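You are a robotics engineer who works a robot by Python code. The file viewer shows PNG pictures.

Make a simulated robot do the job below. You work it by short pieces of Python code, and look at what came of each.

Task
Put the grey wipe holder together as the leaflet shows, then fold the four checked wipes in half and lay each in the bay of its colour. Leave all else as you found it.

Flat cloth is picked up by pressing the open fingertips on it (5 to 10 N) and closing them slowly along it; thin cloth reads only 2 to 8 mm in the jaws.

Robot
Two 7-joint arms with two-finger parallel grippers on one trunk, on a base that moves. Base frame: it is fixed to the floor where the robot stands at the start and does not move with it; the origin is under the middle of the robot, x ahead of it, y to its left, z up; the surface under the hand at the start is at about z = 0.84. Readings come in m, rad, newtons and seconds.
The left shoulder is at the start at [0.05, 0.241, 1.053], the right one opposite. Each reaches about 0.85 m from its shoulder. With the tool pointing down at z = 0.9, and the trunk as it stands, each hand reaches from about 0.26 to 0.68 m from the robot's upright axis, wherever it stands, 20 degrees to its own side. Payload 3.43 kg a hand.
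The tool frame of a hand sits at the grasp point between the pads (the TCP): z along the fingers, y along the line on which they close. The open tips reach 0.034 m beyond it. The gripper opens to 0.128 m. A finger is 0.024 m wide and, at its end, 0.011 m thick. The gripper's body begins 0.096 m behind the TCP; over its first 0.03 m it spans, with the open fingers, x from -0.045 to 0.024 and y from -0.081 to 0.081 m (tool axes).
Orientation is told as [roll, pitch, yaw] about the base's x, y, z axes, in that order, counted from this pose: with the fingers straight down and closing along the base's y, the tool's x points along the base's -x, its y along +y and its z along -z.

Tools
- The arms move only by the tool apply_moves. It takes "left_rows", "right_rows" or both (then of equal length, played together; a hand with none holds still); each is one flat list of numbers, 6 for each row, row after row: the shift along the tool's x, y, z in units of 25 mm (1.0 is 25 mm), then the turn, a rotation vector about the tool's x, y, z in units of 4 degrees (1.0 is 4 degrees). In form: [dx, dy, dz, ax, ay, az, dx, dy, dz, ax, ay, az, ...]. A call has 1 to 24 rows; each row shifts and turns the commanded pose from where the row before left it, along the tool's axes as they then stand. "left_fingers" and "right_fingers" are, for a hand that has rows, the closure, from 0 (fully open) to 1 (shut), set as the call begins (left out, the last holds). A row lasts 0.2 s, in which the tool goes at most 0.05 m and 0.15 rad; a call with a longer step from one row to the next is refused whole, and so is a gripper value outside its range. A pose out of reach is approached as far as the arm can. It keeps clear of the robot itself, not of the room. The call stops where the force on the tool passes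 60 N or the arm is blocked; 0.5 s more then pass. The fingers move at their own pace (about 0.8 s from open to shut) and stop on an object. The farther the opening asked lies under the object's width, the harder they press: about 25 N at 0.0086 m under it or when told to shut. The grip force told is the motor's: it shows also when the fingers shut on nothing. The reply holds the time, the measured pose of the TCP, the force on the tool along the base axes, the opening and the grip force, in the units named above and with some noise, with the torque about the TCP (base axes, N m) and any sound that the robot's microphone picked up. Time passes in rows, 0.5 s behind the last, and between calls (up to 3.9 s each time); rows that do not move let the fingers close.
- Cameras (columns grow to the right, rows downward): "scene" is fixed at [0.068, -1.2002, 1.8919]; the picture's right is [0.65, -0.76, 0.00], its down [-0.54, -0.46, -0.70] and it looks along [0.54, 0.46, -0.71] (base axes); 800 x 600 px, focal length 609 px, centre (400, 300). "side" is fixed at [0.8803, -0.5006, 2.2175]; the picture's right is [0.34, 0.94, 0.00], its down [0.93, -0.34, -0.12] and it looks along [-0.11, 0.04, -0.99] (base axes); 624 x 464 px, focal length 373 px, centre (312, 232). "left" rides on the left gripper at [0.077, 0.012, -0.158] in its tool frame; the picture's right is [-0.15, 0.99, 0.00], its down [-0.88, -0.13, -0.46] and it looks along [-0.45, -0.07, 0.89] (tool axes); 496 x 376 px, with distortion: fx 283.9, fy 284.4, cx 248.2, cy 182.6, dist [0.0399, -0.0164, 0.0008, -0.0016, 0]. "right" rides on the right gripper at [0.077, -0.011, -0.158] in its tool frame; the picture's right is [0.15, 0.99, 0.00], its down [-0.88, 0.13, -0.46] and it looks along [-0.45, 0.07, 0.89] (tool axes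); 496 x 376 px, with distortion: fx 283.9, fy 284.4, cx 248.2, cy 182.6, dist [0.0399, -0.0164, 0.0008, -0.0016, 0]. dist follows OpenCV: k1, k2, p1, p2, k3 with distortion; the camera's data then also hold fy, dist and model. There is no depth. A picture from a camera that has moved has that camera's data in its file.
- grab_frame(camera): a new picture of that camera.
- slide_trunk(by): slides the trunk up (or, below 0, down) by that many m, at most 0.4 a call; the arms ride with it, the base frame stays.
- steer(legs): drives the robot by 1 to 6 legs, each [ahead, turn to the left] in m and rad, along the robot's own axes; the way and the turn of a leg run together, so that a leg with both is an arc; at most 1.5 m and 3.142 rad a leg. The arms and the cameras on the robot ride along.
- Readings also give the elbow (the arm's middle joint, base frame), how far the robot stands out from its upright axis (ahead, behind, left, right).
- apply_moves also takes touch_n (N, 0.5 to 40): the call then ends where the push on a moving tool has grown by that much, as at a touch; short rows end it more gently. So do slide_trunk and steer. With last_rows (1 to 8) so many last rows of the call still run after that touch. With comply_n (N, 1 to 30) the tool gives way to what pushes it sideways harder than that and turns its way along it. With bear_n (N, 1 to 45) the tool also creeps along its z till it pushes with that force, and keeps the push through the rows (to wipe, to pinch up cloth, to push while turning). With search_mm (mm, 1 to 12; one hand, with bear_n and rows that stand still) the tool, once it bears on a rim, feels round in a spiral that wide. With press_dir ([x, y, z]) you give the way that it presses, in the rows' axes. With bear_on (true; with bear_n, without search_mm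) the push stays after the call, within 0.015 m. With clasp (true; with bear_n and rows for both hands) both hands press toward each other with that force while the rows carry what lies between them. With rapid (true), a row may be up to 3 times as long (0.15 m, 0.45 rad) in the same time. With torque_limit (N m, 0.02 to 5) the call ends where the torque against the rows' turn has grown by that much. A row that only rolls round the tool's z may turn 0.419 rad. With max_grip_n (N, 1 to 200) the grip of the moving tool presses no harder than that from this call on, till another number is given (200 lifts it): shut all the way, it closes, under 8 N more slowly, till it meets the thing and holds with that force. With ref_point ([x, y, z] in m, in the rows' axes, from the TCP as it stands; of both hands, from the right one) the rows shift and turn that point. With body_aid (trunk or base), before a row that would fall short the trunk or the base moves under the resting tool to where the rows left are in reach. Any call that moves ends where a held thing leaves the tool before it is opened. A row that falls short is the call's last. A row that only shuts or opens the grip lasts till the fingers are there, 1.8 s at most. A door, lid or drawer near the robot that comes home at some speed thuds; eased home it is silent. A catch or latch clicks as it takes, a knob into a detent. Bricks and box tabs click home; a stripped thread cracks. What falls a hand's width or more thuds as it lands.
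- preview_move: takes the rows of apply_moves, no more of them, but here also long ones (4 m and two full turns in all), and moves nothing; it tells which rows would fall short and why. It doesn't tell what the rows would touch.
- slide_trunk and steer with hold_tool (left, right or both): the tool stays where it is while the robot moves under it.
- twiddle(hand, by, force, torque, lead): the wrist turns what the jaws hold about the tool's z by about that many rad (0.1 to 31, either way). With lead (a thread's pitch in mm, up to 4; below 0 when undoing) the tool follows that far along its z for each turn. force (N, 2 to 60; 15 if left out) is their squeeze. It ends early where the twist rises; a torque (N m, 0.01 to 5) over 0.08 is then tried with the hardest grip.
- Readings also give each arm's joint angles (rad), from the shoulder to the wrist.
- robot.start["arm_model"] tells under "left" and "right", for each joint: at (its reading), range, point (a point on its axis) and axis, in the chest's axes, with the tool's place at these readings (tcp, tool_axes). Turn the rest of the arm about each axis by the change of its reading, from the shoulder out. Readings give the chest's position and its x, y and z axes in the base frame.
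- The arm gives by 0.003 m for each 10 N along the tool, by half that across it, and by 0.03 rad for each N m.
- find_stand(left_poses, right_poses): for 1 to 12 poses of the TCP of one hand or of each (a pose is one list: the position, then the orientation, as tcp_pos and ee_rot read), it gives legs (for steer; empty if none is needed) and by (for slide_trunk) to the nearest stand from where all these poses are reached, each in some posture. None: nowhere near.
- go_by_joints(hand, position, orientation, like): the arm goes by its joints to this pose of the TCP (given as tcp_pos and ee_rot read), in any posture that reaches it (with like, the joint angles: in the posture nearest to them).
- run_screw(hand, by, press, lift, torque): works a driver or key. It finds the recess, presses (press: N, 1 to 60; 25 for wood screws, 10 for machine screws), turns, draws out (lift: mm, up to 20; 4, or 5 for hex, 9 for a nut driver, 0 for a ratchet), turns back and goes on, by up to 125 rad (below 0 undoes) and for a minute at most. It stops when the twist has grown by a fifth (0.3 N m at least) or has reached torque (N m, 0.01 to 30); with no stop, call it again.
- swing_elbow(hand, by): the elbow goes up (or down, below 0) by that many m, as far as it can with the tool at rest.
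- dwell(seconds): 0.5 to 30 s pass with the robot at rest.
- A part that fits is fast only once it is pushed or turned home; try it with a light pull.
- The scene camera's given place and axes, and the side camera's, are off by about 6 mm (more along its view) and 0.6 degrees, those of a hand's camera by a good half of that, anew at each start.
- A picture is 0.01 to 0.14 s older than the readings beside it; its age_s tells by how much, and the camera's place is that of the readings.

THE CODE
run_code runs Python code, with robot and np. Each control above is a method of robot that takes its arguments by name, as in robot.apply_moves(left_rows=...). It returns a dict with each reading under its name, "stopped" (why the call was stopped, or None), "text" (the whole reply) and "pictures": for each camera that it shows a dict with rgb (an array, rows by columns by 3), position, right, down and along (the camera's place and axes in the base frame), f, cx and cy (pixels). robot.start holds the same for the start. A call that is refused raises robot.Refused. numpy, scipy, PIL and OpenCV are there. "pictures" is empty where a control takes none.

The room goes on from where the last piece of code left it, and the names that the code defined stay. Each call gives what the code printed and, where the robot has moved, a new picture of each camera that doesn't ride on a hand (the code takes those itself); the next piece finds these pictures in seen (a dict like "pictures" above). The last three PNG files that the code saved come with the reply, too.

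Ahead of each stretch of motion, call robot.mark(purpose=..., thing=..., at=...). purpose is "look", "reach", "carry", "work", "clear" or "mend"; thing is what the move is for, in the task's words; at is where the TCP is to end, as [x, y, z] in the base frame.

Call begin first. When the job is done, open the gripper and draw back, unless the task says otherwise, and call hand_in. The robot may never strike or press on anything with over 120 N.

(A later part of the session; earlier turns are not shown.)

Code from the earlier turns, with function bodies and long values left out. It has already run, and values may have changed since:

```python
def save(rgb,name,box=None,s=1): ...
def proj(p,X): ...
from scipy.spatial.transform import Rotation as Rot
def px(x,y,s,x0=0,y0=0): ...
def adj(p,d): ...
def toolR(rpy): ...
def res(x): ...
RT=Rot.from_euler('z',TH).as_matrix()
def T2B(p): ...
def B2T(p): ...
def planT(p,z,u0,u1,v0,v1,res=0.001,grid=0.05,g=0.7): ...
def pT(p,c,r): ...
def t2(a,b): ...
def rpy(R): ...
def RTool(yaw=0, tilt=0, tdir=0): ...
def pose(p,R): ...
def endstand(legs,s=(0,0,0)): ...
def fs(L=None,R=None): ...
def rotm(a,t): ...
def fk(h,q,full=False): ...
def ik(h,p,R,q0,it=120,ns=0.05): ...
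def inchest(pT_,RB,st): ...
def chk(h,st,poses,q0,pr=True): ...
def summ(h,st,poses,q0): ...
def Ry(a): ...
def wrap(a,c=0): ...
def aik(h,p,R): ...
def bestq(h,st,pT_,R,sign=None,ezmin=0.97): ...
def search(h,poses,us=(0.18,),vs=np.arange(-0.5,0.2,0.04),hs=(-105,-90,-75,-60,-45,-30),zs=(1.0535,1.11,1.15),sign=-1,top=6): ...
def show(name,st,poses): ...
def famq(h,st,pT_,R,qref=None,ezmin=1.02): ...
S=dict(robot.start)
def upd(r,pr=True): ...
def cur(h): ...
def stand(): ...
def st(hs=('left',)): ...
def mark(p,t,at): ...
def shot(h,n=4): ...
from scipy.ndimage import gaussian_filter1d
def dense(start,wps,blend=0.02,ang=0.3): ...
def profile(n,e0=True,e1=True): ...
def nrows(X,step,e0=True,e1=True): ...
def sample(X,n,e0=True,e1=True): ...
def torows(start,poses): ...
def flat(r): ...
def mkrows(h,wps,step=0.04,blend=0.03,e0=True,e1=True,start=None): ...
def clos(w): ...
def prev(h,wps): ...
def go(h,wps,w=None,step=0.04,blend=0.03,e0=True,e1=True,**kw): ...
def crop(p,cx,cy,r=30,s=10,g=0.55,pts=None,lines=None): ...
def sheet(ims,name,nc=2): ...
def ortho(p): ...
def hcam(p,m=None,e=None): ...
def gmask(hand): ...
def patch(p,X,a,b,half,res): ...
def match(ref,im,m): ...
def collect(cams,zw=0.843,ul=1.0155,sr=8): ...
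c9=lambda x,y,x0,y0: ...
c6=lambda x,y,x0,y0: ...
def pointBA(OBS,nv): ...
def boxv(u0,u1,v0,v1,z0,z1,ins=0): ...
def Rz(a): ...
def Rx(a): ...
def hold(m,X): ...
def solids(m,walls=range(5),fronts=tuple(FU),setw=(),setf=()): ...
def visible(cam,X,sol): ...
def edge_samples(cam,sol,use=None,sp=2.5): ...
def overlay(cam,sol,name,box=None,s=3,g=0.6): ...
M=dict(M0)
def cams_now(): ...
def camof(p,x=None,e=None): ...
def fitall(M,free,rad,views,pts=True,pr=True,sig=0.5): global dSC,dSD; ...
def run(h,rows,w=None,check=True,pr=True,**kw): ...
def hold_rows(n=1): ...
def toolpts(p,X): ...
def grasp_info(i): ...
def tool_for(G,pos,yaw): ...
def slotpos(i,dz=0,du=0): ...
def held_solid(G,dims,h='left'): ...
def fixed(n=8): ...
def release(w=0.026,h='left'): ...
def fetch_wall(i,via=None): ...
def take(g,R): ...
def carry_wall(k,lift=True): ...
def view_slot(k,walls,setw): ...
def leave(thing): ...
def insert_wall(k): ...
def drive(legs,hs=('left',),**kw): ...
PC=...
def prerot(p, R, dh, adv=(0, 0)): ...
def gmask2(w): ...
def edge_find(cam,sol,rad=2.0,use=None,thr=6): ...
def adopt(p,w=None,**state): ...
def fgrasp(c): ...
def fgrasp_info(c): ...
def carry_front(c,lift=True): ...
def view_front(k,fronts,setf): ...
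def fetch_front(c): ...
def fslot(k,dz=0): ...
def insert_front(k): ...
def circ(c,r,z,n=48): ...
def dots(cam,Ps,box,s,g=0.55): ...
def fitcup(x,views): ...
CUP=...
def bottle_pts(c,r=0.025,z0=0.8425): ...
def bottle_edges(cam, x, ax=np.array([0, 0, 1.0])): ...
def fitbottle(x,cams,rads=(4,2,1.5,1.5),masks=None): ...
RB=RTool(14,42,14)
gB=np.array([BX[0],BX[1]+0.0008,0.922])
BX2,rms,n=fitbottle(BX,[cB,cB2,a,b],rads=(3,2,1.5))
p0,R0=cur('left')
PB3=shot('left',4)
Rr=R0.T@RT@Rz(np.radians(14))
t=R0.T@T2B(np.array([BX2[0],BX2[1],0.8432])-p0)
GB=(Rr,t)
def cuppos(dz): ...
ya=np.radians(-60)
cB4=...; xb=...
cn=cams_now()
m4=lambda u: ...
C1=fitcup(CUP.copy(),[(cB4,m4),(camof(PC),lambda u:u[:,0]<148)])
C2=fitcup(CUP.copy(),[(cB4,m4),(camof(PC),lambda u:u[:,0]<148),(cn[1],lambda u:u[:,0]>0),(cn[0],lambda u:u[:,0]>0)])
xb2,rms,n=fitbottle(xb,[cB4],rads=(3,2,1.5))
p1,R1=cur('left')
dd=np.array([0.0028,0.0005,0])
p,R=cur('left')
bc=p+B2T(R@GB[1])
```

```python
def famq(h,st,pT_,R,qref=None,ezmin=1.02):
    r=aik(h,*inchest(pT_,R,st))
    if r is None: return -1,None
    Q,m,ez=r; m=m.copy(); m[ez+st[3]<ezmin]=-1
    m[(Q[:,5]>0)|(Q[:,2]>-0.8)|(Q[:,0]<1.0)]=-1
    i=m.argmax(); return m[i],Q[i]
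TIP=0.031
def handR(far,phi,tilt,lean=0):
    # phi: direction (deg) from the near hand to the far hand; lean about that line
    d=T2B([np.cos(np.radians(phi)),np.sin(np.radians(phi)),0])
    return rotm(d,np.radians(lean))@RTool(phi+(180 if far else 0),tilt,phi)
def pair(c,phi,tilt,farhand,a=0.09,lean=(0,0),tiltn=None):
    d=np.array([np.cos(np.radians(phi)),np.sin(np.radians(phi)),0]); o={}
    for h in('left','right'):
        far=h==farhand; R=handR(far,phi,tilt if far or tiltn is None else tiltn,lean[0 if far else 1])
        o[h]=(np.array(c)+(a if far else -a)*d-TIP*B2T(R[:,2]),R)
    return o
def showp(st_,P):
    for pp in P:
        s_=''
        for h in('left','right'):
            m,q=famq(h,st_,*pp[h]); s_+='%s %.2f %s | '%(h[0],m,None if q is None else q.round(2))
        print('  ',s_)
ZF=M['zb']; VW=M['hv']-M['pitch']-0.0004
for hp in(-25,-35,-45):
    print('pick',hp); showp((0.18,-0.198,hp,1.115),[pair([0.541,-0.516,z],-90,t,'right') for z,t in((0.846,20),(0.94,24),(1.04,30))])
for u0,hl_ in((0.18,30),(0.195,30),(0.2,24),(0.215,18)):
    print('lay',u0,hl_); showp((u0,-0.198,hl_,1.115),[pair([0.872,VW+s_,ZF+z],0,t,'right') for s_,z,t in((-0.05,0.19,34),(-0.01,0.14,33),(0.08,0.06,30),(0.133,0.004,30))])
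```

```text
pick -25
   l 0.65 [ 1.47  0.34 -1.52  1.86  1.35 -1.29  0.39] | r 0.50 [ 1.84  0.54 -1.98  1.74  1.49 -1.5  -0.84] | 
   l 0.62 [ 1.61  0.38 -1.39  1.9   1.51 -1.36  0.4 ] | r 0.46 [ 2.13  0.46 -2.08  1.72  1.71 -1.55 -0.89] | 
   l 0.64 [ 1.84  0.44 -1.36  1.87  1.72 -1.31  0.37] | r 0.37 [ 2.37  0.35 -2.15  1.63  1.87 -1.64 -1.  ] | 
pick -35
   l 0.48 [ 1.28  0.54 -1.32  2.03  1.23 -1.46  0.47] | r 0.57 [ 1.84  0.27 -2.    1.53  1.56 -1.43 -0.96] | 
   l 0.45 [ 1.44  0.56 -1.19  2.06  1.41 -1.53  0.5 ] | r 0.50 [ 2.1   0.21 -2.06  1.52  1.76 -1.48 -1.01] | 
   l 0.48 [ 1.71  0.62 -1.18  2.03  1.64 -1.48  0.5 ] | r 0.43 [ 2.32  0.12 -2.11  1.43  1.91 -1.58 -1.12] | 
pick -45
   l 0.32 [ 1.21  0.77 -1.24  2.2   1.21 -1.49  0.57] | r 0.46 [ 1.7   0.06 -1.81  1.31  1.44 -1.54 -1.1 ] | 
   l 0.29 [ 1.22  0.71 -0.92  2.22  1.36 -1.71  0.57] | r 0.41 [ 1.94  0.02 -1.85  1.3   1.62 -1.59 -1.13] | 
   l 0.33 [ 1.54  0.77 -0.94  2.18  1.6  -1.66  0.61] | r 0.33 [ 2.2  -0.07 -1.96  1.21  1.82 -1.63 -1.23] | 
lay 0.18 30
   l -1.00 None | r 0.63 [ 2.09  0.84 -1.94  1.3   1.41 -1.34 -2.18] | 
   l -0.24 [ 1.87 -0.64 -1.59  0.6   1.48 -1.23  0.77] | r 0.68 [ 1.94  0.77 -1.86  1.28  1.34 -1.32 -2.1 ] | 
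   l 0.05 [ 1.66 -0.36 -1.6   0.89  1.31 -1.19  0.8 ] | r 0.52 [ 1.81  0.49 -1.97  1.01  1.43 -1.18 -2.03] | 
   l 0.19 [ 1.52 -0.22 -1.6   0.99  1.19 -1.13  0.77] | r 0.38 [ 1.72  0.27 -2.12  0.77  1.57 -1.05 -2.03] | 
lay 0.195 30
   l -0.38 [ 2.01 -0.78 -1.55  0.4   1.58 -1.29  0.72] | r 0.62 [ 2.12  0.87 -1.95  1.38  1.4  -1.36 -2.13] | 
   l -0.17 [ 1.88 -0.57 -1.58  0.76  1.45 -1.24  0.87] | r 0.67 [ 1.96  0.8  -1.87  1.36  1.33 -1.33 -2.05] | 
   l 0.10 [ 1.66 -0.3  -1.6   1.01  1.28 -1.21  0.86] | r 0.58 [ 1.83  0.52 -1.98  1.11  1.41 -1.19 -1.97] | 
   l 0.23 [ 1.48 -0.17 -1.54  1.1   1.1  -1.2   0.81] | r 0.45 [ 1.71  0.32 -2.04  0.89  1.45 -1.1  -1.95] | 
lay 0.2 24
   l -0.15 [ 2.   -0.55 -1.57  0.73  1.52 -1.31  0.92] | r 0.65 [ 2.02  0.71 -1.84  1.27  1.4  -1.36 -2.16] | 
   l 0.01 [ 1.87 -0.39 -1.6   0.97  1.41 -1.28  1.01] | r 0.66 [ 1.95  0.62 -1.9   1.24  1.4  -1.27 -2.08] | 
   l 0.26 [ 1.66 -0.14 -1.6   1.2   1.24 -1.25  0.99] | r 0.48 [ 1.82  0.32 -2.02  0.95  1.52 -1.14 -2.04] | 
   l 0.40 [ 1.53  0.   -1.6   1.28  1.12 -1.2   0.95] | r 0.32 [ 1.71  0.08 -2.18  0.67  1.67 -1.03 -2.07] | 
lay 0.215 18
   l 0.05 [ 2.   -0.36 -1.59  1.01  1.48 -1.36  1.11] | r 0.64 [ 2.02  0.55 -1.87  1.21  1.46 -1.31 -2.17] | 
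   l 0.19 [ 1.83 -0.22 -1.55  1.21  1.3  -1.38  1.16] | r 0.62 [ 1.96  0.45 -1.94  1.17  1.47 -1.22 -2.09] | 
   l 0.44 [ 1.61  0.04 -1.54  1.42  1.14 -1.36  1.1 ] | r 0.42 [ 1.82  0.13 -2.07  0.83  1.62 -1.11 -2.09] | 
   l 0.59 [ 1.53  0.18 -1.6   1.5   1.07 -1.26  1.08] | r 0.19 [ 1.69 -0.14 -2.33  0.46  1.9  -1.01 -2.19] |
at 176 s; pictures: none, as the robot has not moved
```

```python
print(B2T(handR(False,0,30,15)[:,2]))
def laypath(sg,vw,far):
    # sg=+1: laid toward +v from the wall at vw ; lean>0 points the fingers toward +v
    K=[(-0.03,0.185,35,36,0,-20),(0.0,0.135,34,35,0,-17),(0.04,0.105,33,34,2,-13),(0.085,0.058,33,33,5,-7),(0.118,0.02,33,33,7,-3),(0.134,0.004,33,32,7,0)]
    return [pair([0.872,vw+sg*s_,ZF+z],0,tf,far,lean=(sg*lf,sg*ln),tiltn=tn) for s_,z,tf,tn,lf,ln in K]
for u0,hl_ in((0.2,22),(0.205,19),(0.212,15)):
    print('lay',u0,hl_); showp((u0,-0.198,hl_,1.115),laypath(1,VW,'right'))
for hp in(-20,):
    print('pick',hp); showp((0.205,-0.198,hp,1.115),[pair([0.541,-0.516,z],-90,t,'right') for z,t in((0.846,20),(0.94,24),(1.04,30))])
    print('blue');showp((0.205,-0.198,-hp,1.115),[pair([0.541,0.062,z],90,t,'left') for z,t in((0.846,20),(0.94,24),(1.04,30))])
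```

```text
[ 0.5     0.2241 -0.8365]
lay 0.2 22
   l 0.24 [ 1.92 -0.16 -1.59  1.22  1.51 -1.03  1.21] | r 0.65 [ 2.02  0.6  -1.9   1.22  1.43 -1.3  -2.13] | 
   l 0.30 [ 1.8  -0.1  -1.59  1.29  1.38 -1.05  1.21] | r 0.63 [ 1.91  0.54 -1.87  1.19  1.37 -1.26 -2.07] | 
   l 0.37 [ 1.71 -0.03 -1.57  1.34  1.29 -1.12  1.15] | r 0.58 [ 1.88  0.44 -1.95  1.11  1.43 -1.17 -2.02] | 
   l 0.43 [ 1.6   0.03 -1.55  1.37  1.16 -1.19  1.08] | r 0.53 [ 1.82  0.32 -2.02  1.02  1.47 -1.04 -1.94] | 
   l 0.47 [ 1.54  0.07 -1.59  1.39  1.08 -1.18  1.05] | r 0.47 [ 1.73  0.24 -2.02  0.92  1.45 -0.97 -1.91] | 
   l 0.47 [ 1.46  0.07 -1.54  1.37  1.   -1.25  0.99] | r 0.42 [ 1.71  0.16 -2.1   0.83  1.53 -0.92 -1.92] | 
lay 0.205 19
   l 0.32 [ 1.93 -0.08 -1.6   1.31  1.48 -1.04  1.28] | r 0.62 [ 2.    0.52 -1.86  1.17  1.43 -1.29 -2.15] | 
   l 0.38 [ 1.81 -0.02 -1.6   1.38  1.35 -1.07  1.27] | r 0.60 [ 1.94  0.44 -1.94  1.14  1.45 -1.21 -2.08] | 
   l 0.45 [ 1.72  0.05 -1.57  1.43  1.27 -1.14  1.21] | r 0.55 [ 1.91  0.34 -2.01  1.05  1.52 -1.12 -2.04] | 
   l 0.51 [ 1.6   0.11 -1.55  1.46  1.14 -1.21  1.13] | r 0.49 [ 1.8   0.24 -2.01  0.95  1.49 -1.04 -1.98] | 
   l 0.56 [ 1.54  0.16 -1.59  1.48  1.06 -1.2   1.11] | r 0.42 [ 1.74  0.13 -2.09  0.84  1.55 -0.94 -1.95] | 
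   l 0.56 [ 1.52  0.16 -1.61  1.46  1.04 -1.22  1.08] | r 0.36 [ 1.72  0.05 -2.18  0.74  1.64 -0.89 -1.97] | 
lay 0.212 15
   l 0.43 [ 1.88  0.02 -1.54  1.42  1.38 -1.13  1.36] | r 0.58 [ 2.01  0.4  -1.92  1.1   1.51 -1.24 -2.17] | 
   l 0.49 [ 1.76  0.09 -1.54  1.5   1.26 -1.16  1.34] | r 0.56 [ 1.95  0.32 -2.    1.07  1.53 -1.16 -2.1 ] | 
   l 0.56 [ 1.72  0.16 -1.57  1.54  1.24 -1.17  1.29] | r 0.50 [ 1.92  0.21 -2.07  0.97  1.61 -1.08 -2.08] | 
   l 0.62 [ 1.6   0.22 -1.55  1.58  1.12 -1.25  1.21] | r 0.43 [ 1.81  0.11 -2.07  0.86  1.59 -1.   -2.03] | 
   l 0.67 [ 1.54  0.27 -1.59  1.6   1.03 -1.24  1.18] | r 0.35 [ 1.74 -0.01 -2.16  0.72  1.68 -0.91 -2.02] | 
   l 0.67 [ 1.52  0.27 -1.61  1.58  1.01 -1.26  1.15] | r 0.28 [ 1.7  -0.09 -2.25  0.61  1.78 -0.88 -2.06] | 
pick -20
   l 0.61 [ 1.54  0.21 -1.6   1.83  1.39 -1.22  0.42] | r 0.50 [ 1.91  0.72 -2.05  1.94  1.48 -1.51 -0.74] | 
   l 0.64 [ 1.61  0.25 -1.39  1.87  1.5  -1.36  0.41] | r 0.39 [ 2.17  0.66 -2.08  1.92  1.67 -1.61 -0.8 ] | 
   l 0.66 [ 1.83  0.31 -1.33  1.85  1.71 -1.32  0.39] | r 0.33 [ 2.5   0.5  -2.23  1.83  1.9  -1.63 -0.92] | 
blue
   l 0.48 [ 1.95  0.56 -2.08  1.96  1.57 -1.47 -0.59] | r 0.48 [ 1.99  0.28 -2.04  2.03  1.63 -0.78  0.48] | 
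   l 0.42 [ 2.19  0.51 -2.06  1.94  1.77 -1.58 -0.66] | r 0.45 [ 2.31  0.33 -2.08  2.06  2.02 -0.69  0.27] | 
   l 0.38 [ 2.5   0.36 -2.18  1.83  2.   -1.63 -0.81] | r 0.49 [ 2.42  0.47 -1.93  2.03  2.21 -0.83  0.14] |
at 176 s; pictures: none, as the robot has not moved
```

```python
cn=cams_now()
a=planT(cn[0],0.8443,0.39,0.69,-0.96,0.22,0.0008,0.05); b=planT(cn[1],0.8443,0.39,0.69,-0.96,0.22,0.0008,0.05)
save(np.vstack([a,b]),'a.png')
save(planT(cn[1],0.8443,0.39,0.69,-0.67,-0.37,0.0003,0.025),'b.png')
```

```text
at 176 s; pictures: a.png, b.png
```

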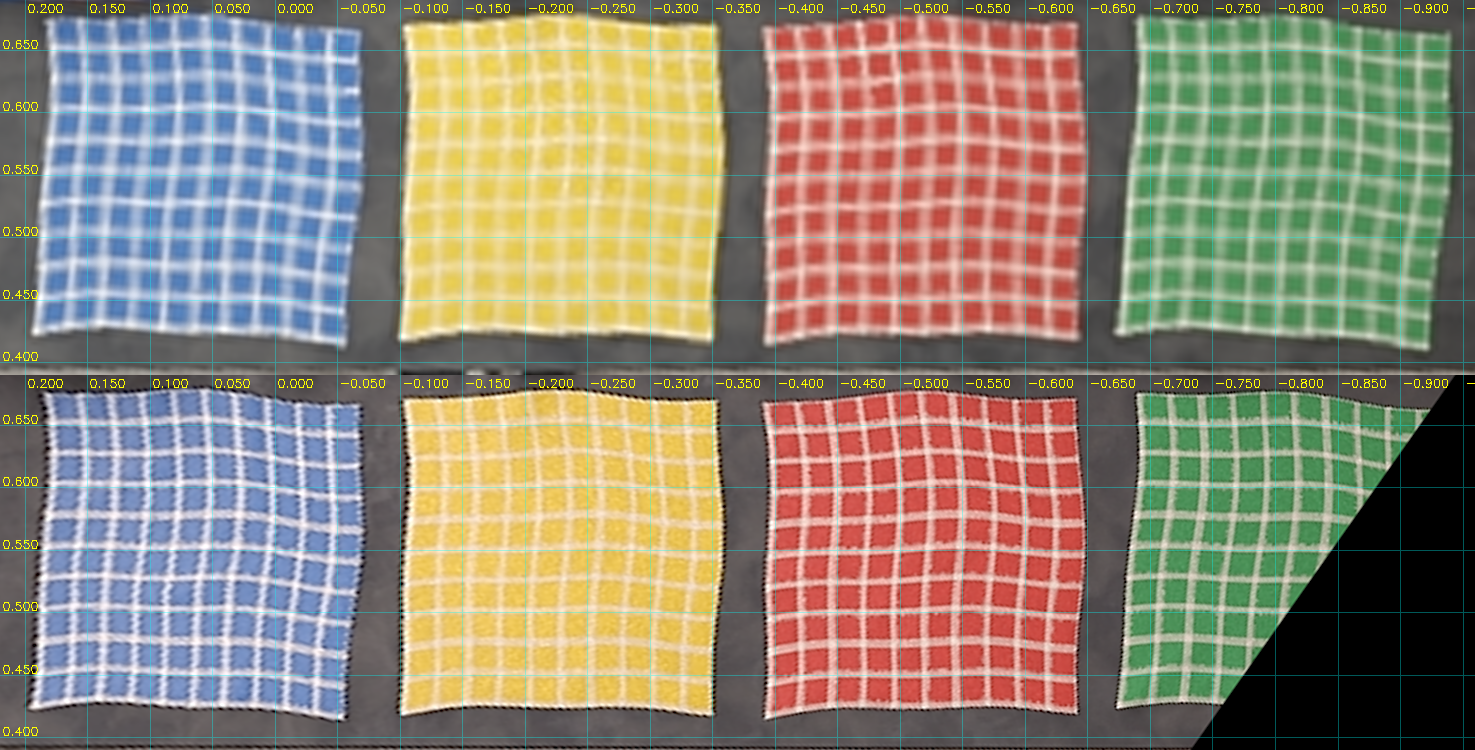

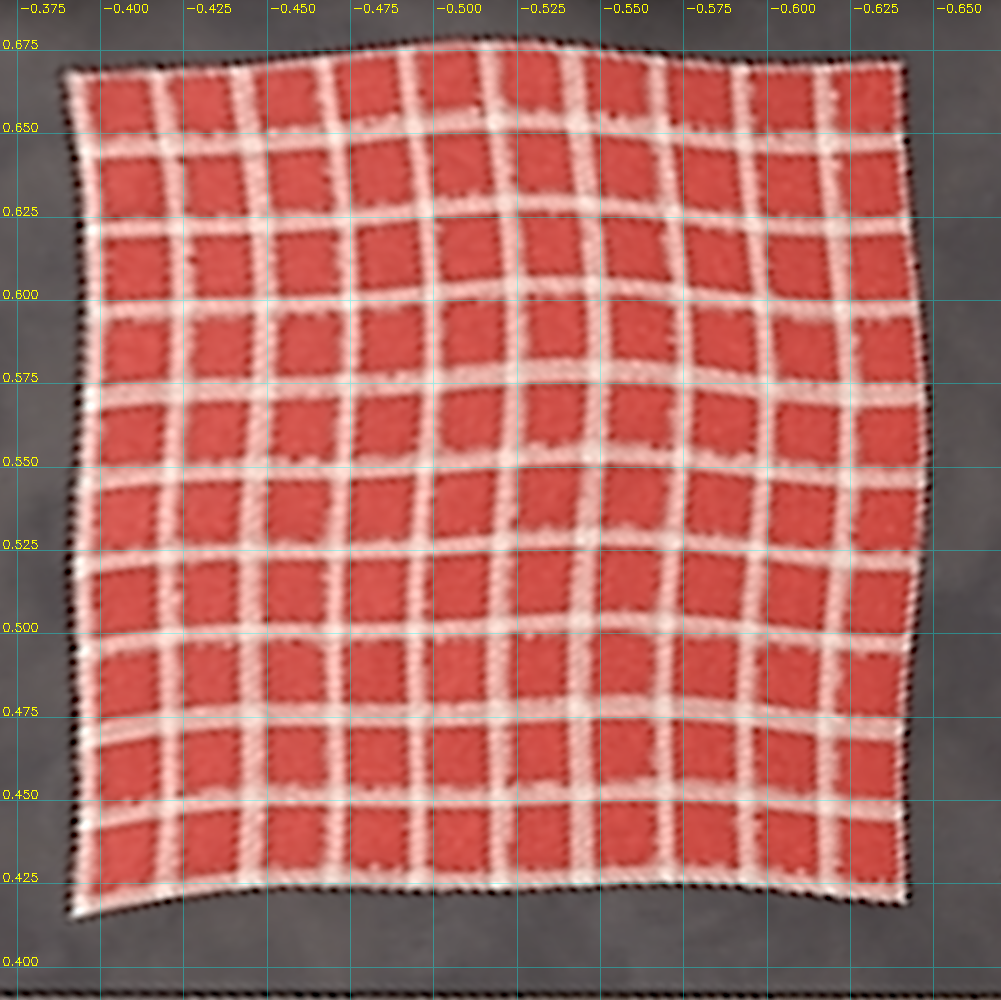

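```python
WM=dict(red=([0.546,-0.520],-89.7),blue=([0.5455,0.058],87.3),yellow=([0.546,-0.232],89.4),green=([0.5443,-0.810],-94.0))
FAR=dict(red='right',green='right',blue='left',yellow='left')
ZW=0.8445
def wpair(c,z,t=20): return pair(WM[c][0]+[z],WM[c][1],t,FAR[c])
p1,R1=cur('left'); zt=B2T(R1[:,2]); mark('clear','bottle',p1-0.12*zt)
release(0.078)
PP=wpair('red',0.93); dh=-22-stand()[2]
Lpre=prerot(*PP['left'],dh); Rpre=prerot(*PP['right'],dh)
m,qR=famq('right',stand(),*Rpre); print(m,qR,Lpre[0],Rpre[0])
go('left',[(p1-0.125*zt,R1)],step=0.03,e1=True)
robot.mark(purpose='reach',thing='red checked wipe',at=[float(x) for x in T2B(PP['right'][0])])
ps=pose(*Rpre)
r=upd(robot.go_by_joints(hand='right',position=ps[:3],orientation=ps[3:],like=[float(x) for x in qR]),False); st(('right',)); print(r['text'][:200])
```

```text
0.4588932863533468 [ 2.0937  0.5878 -2.0556  1.7448  1.6905 -1.5482 -0.9202] [ 0.1907 -0.6254  0.9591] [ 0.0397 -0.7235  0.9591]
left T [ 0.7082 -0.7109  1.0192] rpy [  0.29 -42.28 -60.15] F [1.3 1.2 0.1] Tq [-0.11  0.07  0.03] w 0.0781 g 0.2 q [ 1.49  1.12 -1.23  1.71  1.   -1.38  0.89] elb z 1.111
  t 178.7 stand [  0.1796  -0.1976 -79.2965   1.1161] stopped None
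right T [ 0.0397 -0.7235  0.9596] rpy [ 0.11 19.82 33.19] F [0.5 0.6 0.5] Tq [-0.1   0.06 -0.16] w 0.1279 g 0.1 q [ 2.06  0.6  -2.01  1.74  1.67 -1.58 -0.92] elb z 1.234
  t 184.3 stand [  0.1796  -0.1977 -79.2965   1.1162] stopped None
time_s: 184.3
left_tcp_pos: [0.5065, -0.867, 1.0194]
left_ee_rot: [0.005, -0.737, -1.305]
left_wrist_force: [-0.5, 0.8, -0.5]
left_wrist_torque: [-0.17, -0.36, 0.28]
left_grip_width: 0.0781
left_grasp
at 184 s; pictures: scene, side
```

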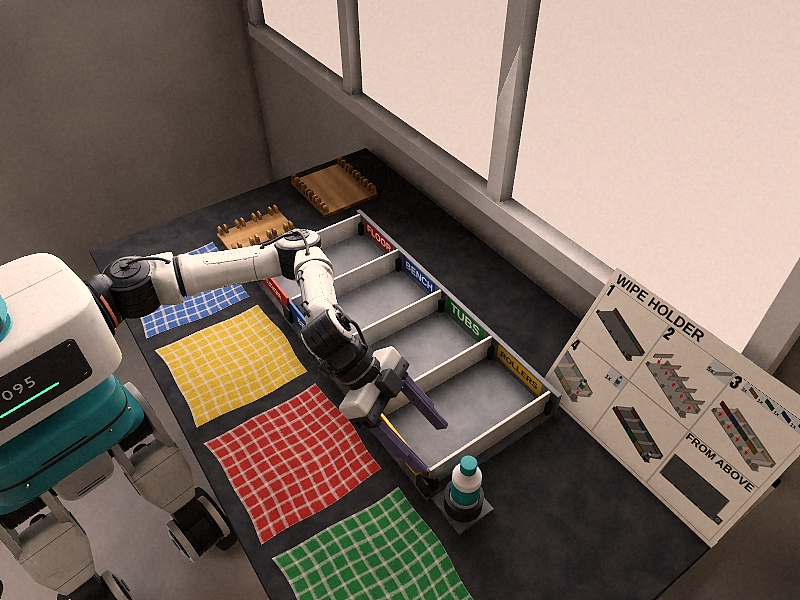

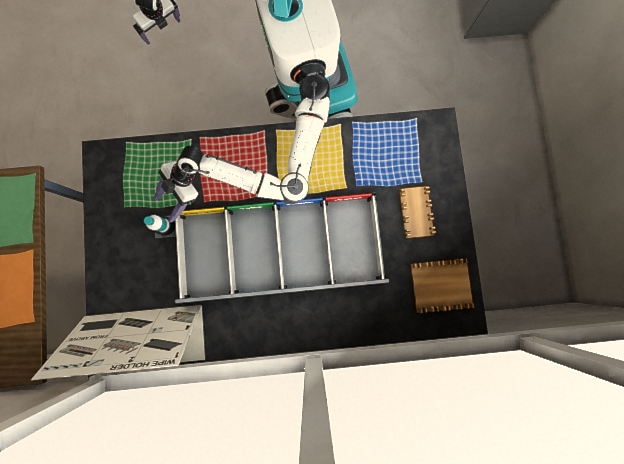

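```python
HS=('left','right')
def restand(pp,frm,to):
    # poses given for stand frm, expressed for the robot standing at to
    Q=Rz(np.radians(to[2]-frm[2])); cf=np.array([frm[0],frm[1],frm[3]]); ct=np.array([to[0],to[1],to[3]])
    return {h:(ct+Q@(np.array(pp[h][0])-cf),Q@pp[h][1]) for h in pp}
def prev2(P):
    r=robot.preview_move(**{h+'_rows':flat(torows(cur(h),[pp[h] for pp in P])) for h in HS}); print(r['text']); return r
def mkrows2(P,step=0.035,blend=0.025,e0=True,e1=True,ang=0.3):
    # both hands on a common path parameter, so that they stay in step
    W=[{h:cur(h) for h in HS}]+list(P); X=[]
    def vec(pp,ref=None):
        o=[]
        for j,h in enumerate(HS):
            q=Rot.from_matrix(pp[h][1]).as_quat()
            if ref is not None and q@ref[7*j+3:7*j+7]<0: q=-q
            o+=list(pp[h][0])+list(q)
        return np.array(o)
    X=[vec(W[0])]
    for A,B in zip(W[:-1],W[1:]):
        rv={h:Rot.from_matrix(A[h][1].T@B[h][1]).as_rotvec() for h in HS}
        L=max(max(np.linalg.norm(np.array(B[h][0])-A[h][0]),ang*np.linalg.norm(rv[h])) for h in HS); n=max(1,int(np.ceil(L/0.001)))
        for k in range(1,n+1): X.append(vec({h:(A[h][0]+(np.array(B[h][0])-A[h][0])*k/n,A[h][1]@Rot.from_rotvec(rv[h]*k/n).as_matrix()) for h in HS},X[-1]))
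    X=np.array(X)
    if blend and len(P)>1:
        m=len(X)-1; Xe=np.vstack([2*X[0]-X[:0:-1],X,2*X[-1]-X[-2::-1]]); X=gaussian_filter1d(Xe,min(blend/0.002,m/5),axis=0)[m:2*m+1]
    n=nrows(X,step,e0,e1)
    return {h:torows(cur(h),sample(X[:,7*j:7*j+7],n,e0,e1)) for j,h in enumerate(HS)}
def run2(rows,w=None,check=True,pr=True,**kw):
    n=len(rows['left'])
    if check:
        t=robot.preview_move(**{h+'_rows':flat(rows[h][:24]) for h in HS})['text']
        if 'every row is in reach' not in t: print('PREVIEW:',t); raise RuntimeError('short')
    for i in range(0,n,24):
        a={h+'_rows':flat(rows[h][i:i+24]) for h in HS}
        if w is not None: a.update({h+'_fingers':clos(w) for h in HS})
        r=upd(robot.apply_moves(**a,**kw),False)
        ex=[l for l in r['text'].split('\n') if not any(l.startswith(k) for k in('time_s','left_','right_','trunk travel','robot x','stands out','chest','left joints','right joints'))]
        if ex: print('  >>',ex)
        if r['stopped']: break
    if pr: st(HS)
    return r
def go2(P,w=None,step=0.035,blend=0.025,e0=True,e1=True,**kw): return run2(mkrows2(P,step,blend,e0,e1),w,**kw)
s0=stand(); SP=(s0[0],s0[1],-22,s0[3]); SL=(0.205,s0[1],19,s0[3])
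LP=laypath(1,VW,'right')
seq=[restand(wpair('red',z,t),SP,s0) for z,t in((0.93,20),(ZW,20),(0.94,24),(1.04,30))]+[restand(pp,SL,s0) for pp in LP]
prev2(seq)
```

```text
every row is in reach
at 184 s; pictures: scene, side
```

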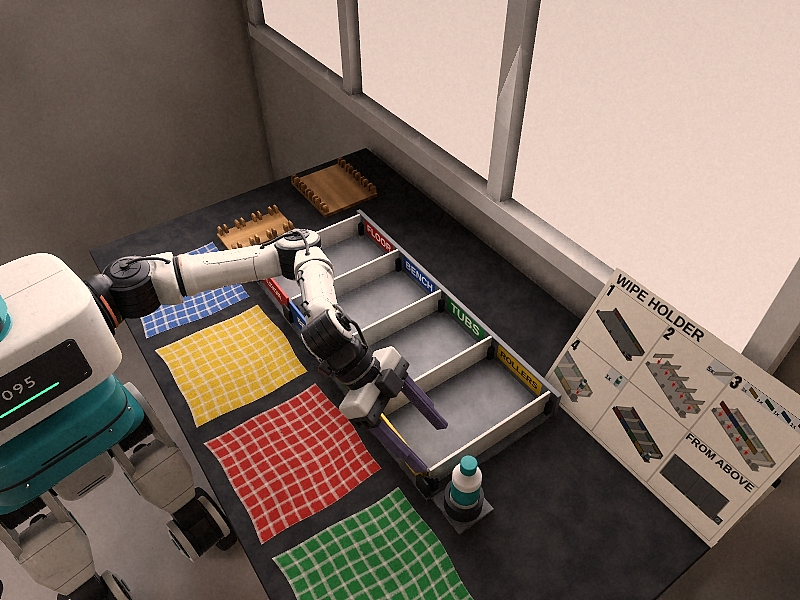

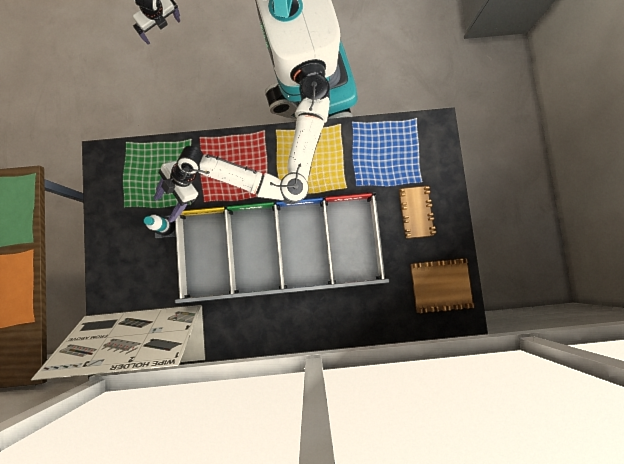

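```python
mark('reach','red checked wipe',wpair('red',ZW)['left'][0])
go2([seq[0]],w=0.04,step=0.042)
drive([[0,np.radians(-22-stand()[2])]],hs=HS)
a=shot('left');b=shot('right')
def wdots(cam,c):
    P=[np.array(WM[c][0]+[ZW])+s_*np.array([np.cos(np.radians(WM[c][1])),np.sin(np.radians(WM[c][1])),0]) for s_ in np.linspace(-0.125,0.125,26)]
    return dots(cam,np.array(P),(0,0,496,300),1.5,0.9)
sheet([wdots(camof(a,e=np.zeros(6)),'red'),wdots(camof(b,e=np.zeros(6)),'red')],'a.png')
```

```text
left T [ 0.1904 -0.625   0.9593] rpy [   0.23  -20.11 -146.95] F [2.2 1.6 0.3] Tq [-0.29  0.35  0.19] w 0.04 g 0.1 q [ 1.54  0.24 -1.34  1.76  1.47 -1.47  0.33] elb z 1.113
right T [ 0.0398 -0.7232  0.9589] rpy [-0.11 20.4  33.07] F [0.2 1.  0.8] Tq [-0.23 -0.02 -0.18] w 0.04 g 0.1 q [ 2.06  0.6  -2.01  1.75  1.66 -1.58 -0.91] elb z 1.235
  t 187.9 stand [  0.1796  -0.1977 -79.2965   1.1169] stopped None
left T [ 0.5439 -0.4209  0.9594] rpy [  0.17 -20.23 -89.94] F [0.6 1.4 1.3] Tq [-0.23  0.04  0.05] w 0.04 g 0.0 q [ 1.54  0.25 -1.34  1.77  1.47 -1.47  0.33] elb z 1.113
right T [ 0.5443 -0.6013  0.9588] rpy [-0.11 20.28 89.97] F [0.4 1.1 0.3] Tq [-0.23  0.03 -0.14] w 0.04 g 0.0 q [ 2.06  0.6  -2.01  1.75  1.66 -1.58 -0.91] elb z 1.234
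  t 190.9 stand [  0.1795  -0.1978 -22.3096   1.1169] stopped None
at 191 s; pictures: scene, side, a.png
```

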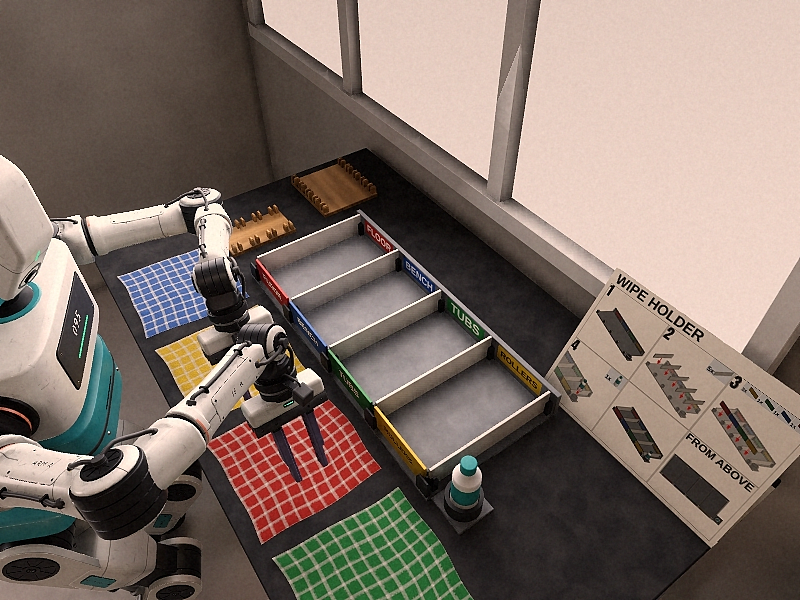

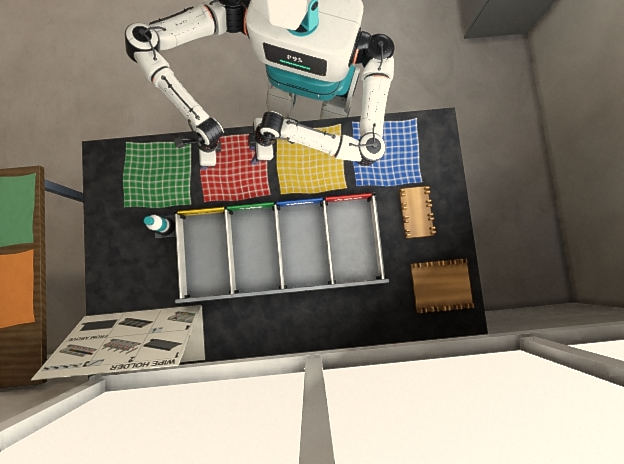

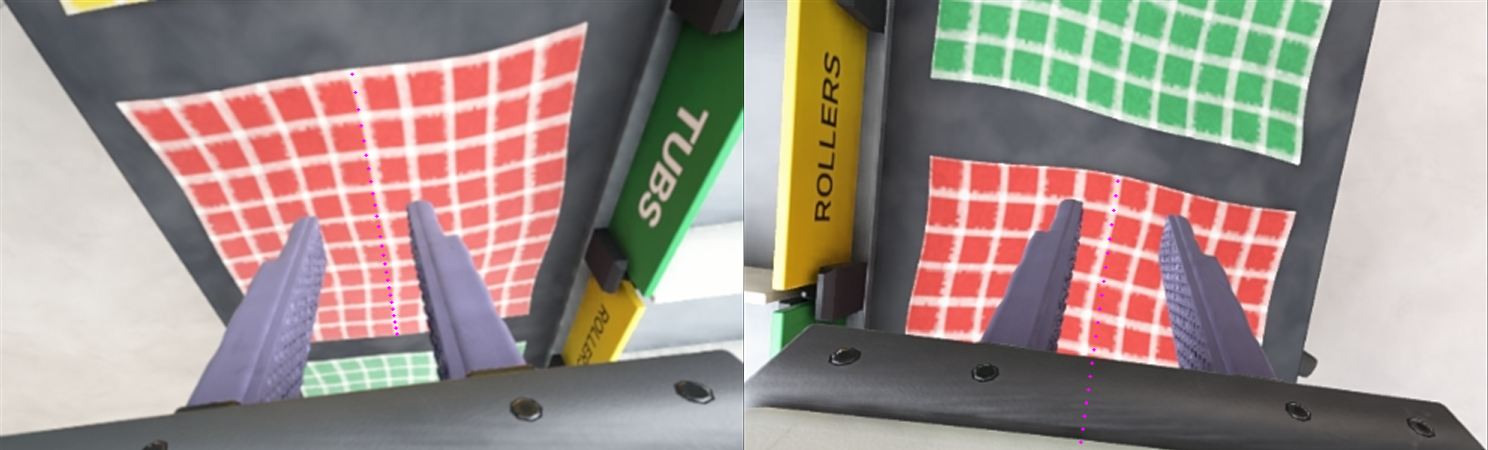

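```python
go2([wpair('red',0.856)],step=0.025)
Z2=lambda n:{h:np.zeros((n,6)) for h in HS}
mark('work','red checked wipe',wpair('red',ZW+0.007)['left'][0])
r=run2(Z2(4),check=False,bear_n=7)
```

```text
left T [ 0.5458 -0.4185  0.8845] rpy [  0.17 -20.23 -89.94] F [-0.2 -0.3  1.9] Tq [ 0.11 -0.17  0.12] w 0.04 g 0.0 q [ 1.41  0.27 -1.43  1.79  1.32 -1.36  0.33] elb z 1.071
right T [ 0.5464 -0.5993  0.8853] rpy [-0.11 20.4  90.08] F [-1.5 -1.2  0.5] Tq [ 0.28 -0.36 -0.09] w 0.04 g 0.0 q [ 1.93  0.58 -2.08  1.76  1.55 -1.46 -0.83] elb z 1.203
  t 192.3 stand [  0.1795  -0.1977 -22.289    1.1169] stopped None
left T [ 0.5453 -0.4211  0.8794] rpy [  0.17 -20.23 -89.94] F [-0.8 -1.4  1.5] Tq [ 0.29 -0.18  0.15] w 0.04 g 0.0 q [ 1.4   0.26 -1.44  1.78  1.31 -1.35  0.32] elb z 1.069
right T [ 0.5463 -0.6014  0.8783] rpy [-0.   20.28 90.08] F [-3.3  1.7  7.3] Tq [ 0.29 -0.21 -0.13] w 0.04 g 0.4 q [ 1.92  0.58 -2.08  1.76  1.53 -1.45 -0.84] elb z 1.199
  t 193.4 stand [  0.1791  -0.1972 -22.2855   1.117 ] stopped None
at 193 s; pictures: scene, side
```

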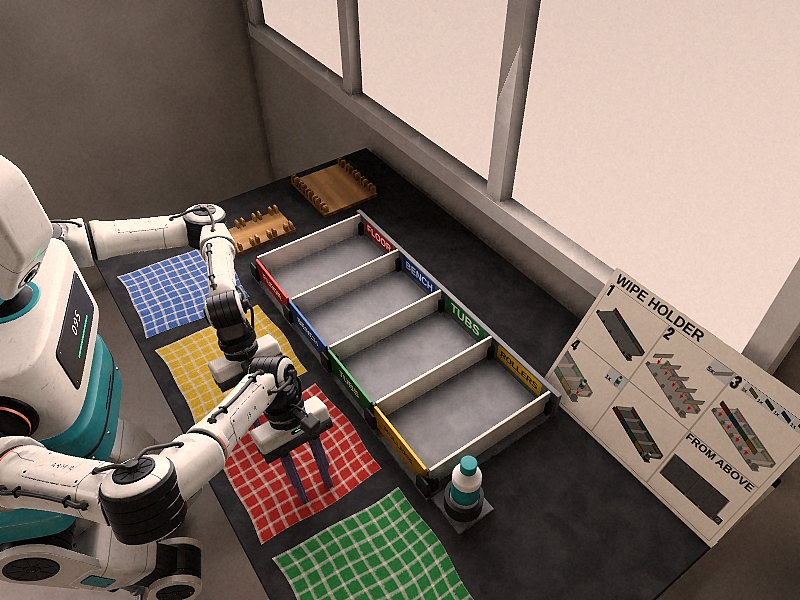

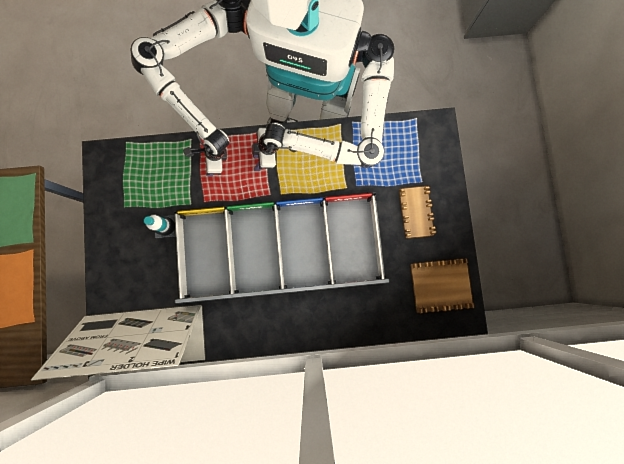

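```python
r=run2(Z2(4),check=False,bear_n=7)
if min(S[h+'_wrist_force'][2] for h in HS)>4.5:
    r=run2(Z2(7),w=0.0,check=False,bear_n=7,max_grip_n=20)
a=shot('left');b=shot('right'); save(np.hstack([a['rgb'][:300,80:420],b['rgb'][:300,80:420]]),'a.png',s=2.2)
```

```text
left T [ 0.5456 -0.4219  0.8772] rpy [  0.17 -20.23 -89.94] F [-1.4  3.9  6.4] Tq [-0.13 -0.22  0.1 ] w 0.04 g 0.0 q [ 1.4   0.26 -1.44  1.78  1.31 -1.35  0.32] elb z 1.067
right T [ 0.5464 -0.6015  0.8783] rpy [ 0.   20.11 90.26] F [-2.3  1.6  7.2] Tq [ 0.14 -0.11 -0.24] w 0.04 g 0.5 q [ 1.92  0.58 -2.08  1.75  1.53 -1.44 -0.84] elb z 1.198
  t 194.4 stand [  0.1789  -0.1968 -22.2855   1.117 ] stopped None
left T [ 0.5455 -0.4235  0.8773] rpy [  0.11 -20.4  -89.54] F [-0.7  2.   6.9] Tq [-0.28 -0.2   0.15] w 0.0019 g 20.4 q [ 1.4   0.26 -1.44  1.77  1.31 -1.35  0.33] elb z 1.066
right T [ 0.5466 -0.6022  0.8783] rpy [-0.4  20.11 90.14] F [-0.2  0.5  6.5] Tq [ 0.07 -0.13 -0.18] w 0.0021 g 25.5 q [ 1.92  0.59 -2.08  1.76  1.53 -1.44 -0.84] elb z 1.198
  t 197.4 stand [  0.1789  -0.197  -22.2855   1.1169] stopped None
at 197 s; pictures: scene, side, a.png
```

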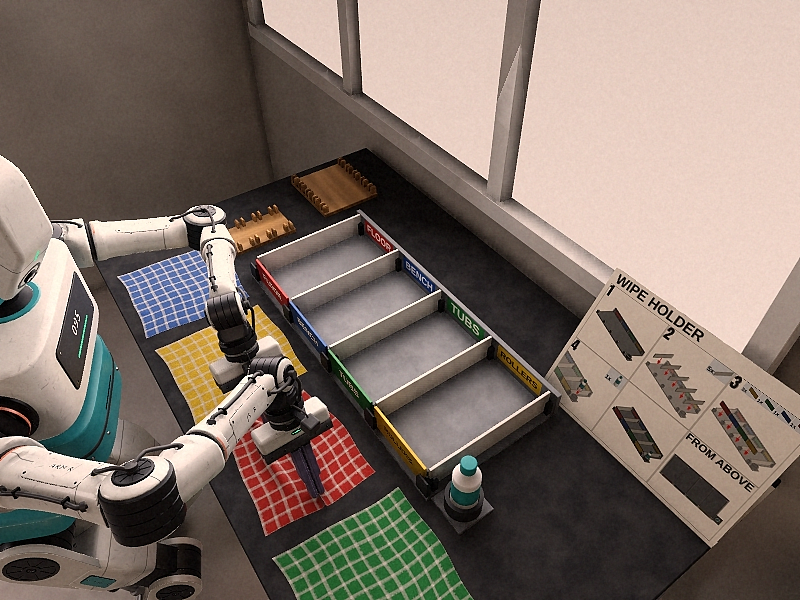

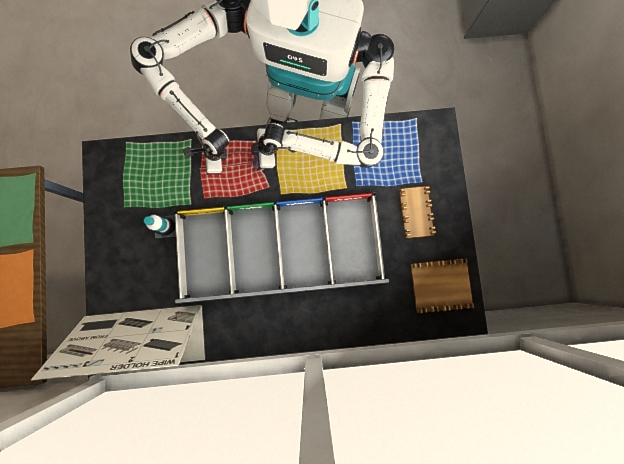

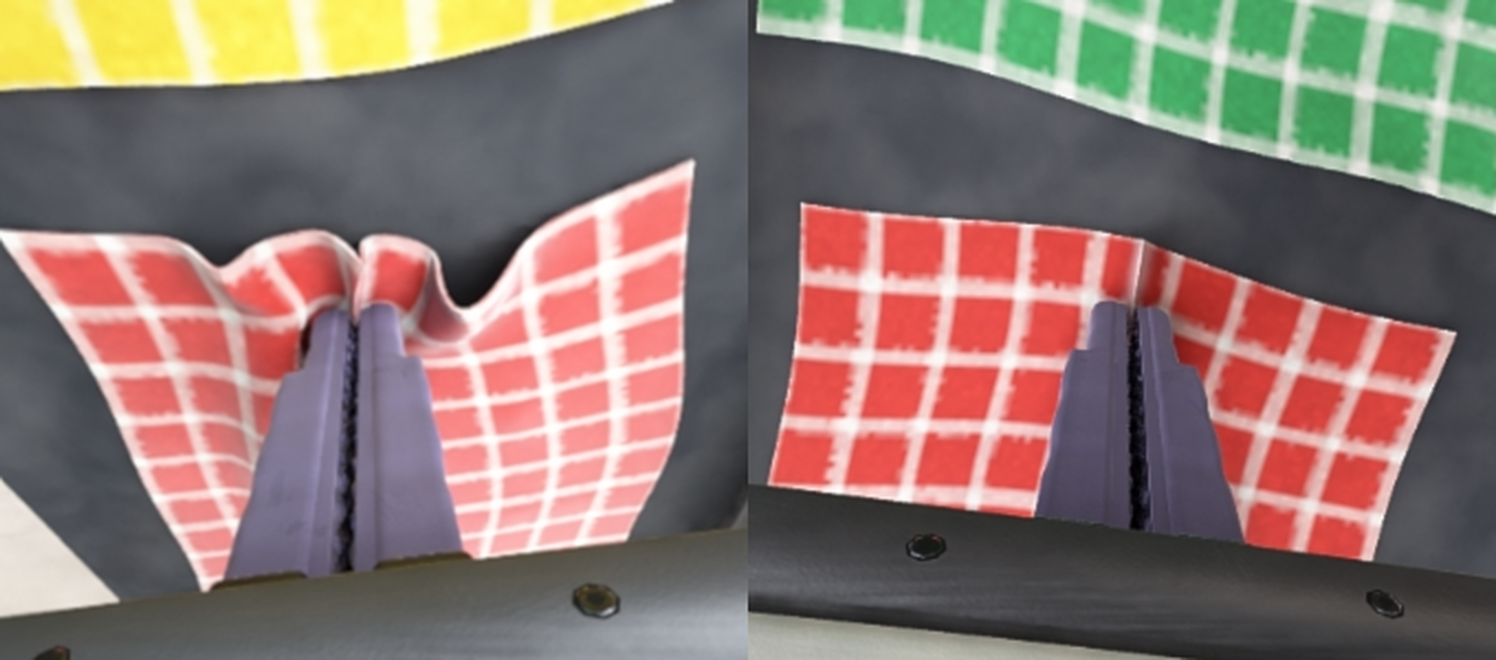

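```python
mark('work','red checked wipe',wpair('red',1.04,30)['left'][0])
go2([wpair('red',0.93,21),wpair('red',1.04,28)],step=0.022)
def views(c,names=('a.png','b.png'),r=110):
    a=shot('left',2);b=shot('right',2); save(np.hstack([a['rgb'][:300,60:440],b['rgb'][:300,60:440]]),names[0],s=2)
    a,b=fixed(4); ca=proj(a,T2B(c)).round().astype(int); cb=proj(b,T2B(c)).round().astype(int); r2=int(r*0.6)
    save(np.hstack([dots(a,np.array([[0,0,0.]]),(ca[0]-r,ca[1]-r,ca[0]+r,ca[1]+r),700/(2*r),0.7)[:696,:696],dots(b,np.array([[0,0,0.]]),(cb[0]-r2,cb[1]-r2,cb[0]+r2,cb[1]+r2),700/(2*r2),0.7)[:696,:696]]),names[1])
views([0.546,-0.52,0.98])
```

```text
left T [ 0.546  -0.4172  1.0636] rpy [ -0.11 -27.79 -89.94] F [ 0.4 -2.1 -0.7] Tq [-0.11 -0.03  0.13] w 0.0019 g 20.1 q [ 1.66  0.28 -1.16  1.76  1.58 -1.52  0.32] elb z 1.149
right T [ 0.5479 -0.5964  1.0643] rpy [ 0.57 27.5  90.66] F [-1.   1.7 -0.4] Tq [-0.07 -0.14 -0.08] w 0.0021 g 24.7 q [ 2.22  0.5  -1.94  1.64  1.73 -1.8  -0.99] elb z 1.279
  t 200.0 stand [  0.1796  -0.1977 -22.2855   1.1163] stopped None
at 201 s; pictures: scene, side, a.png, b.png
```

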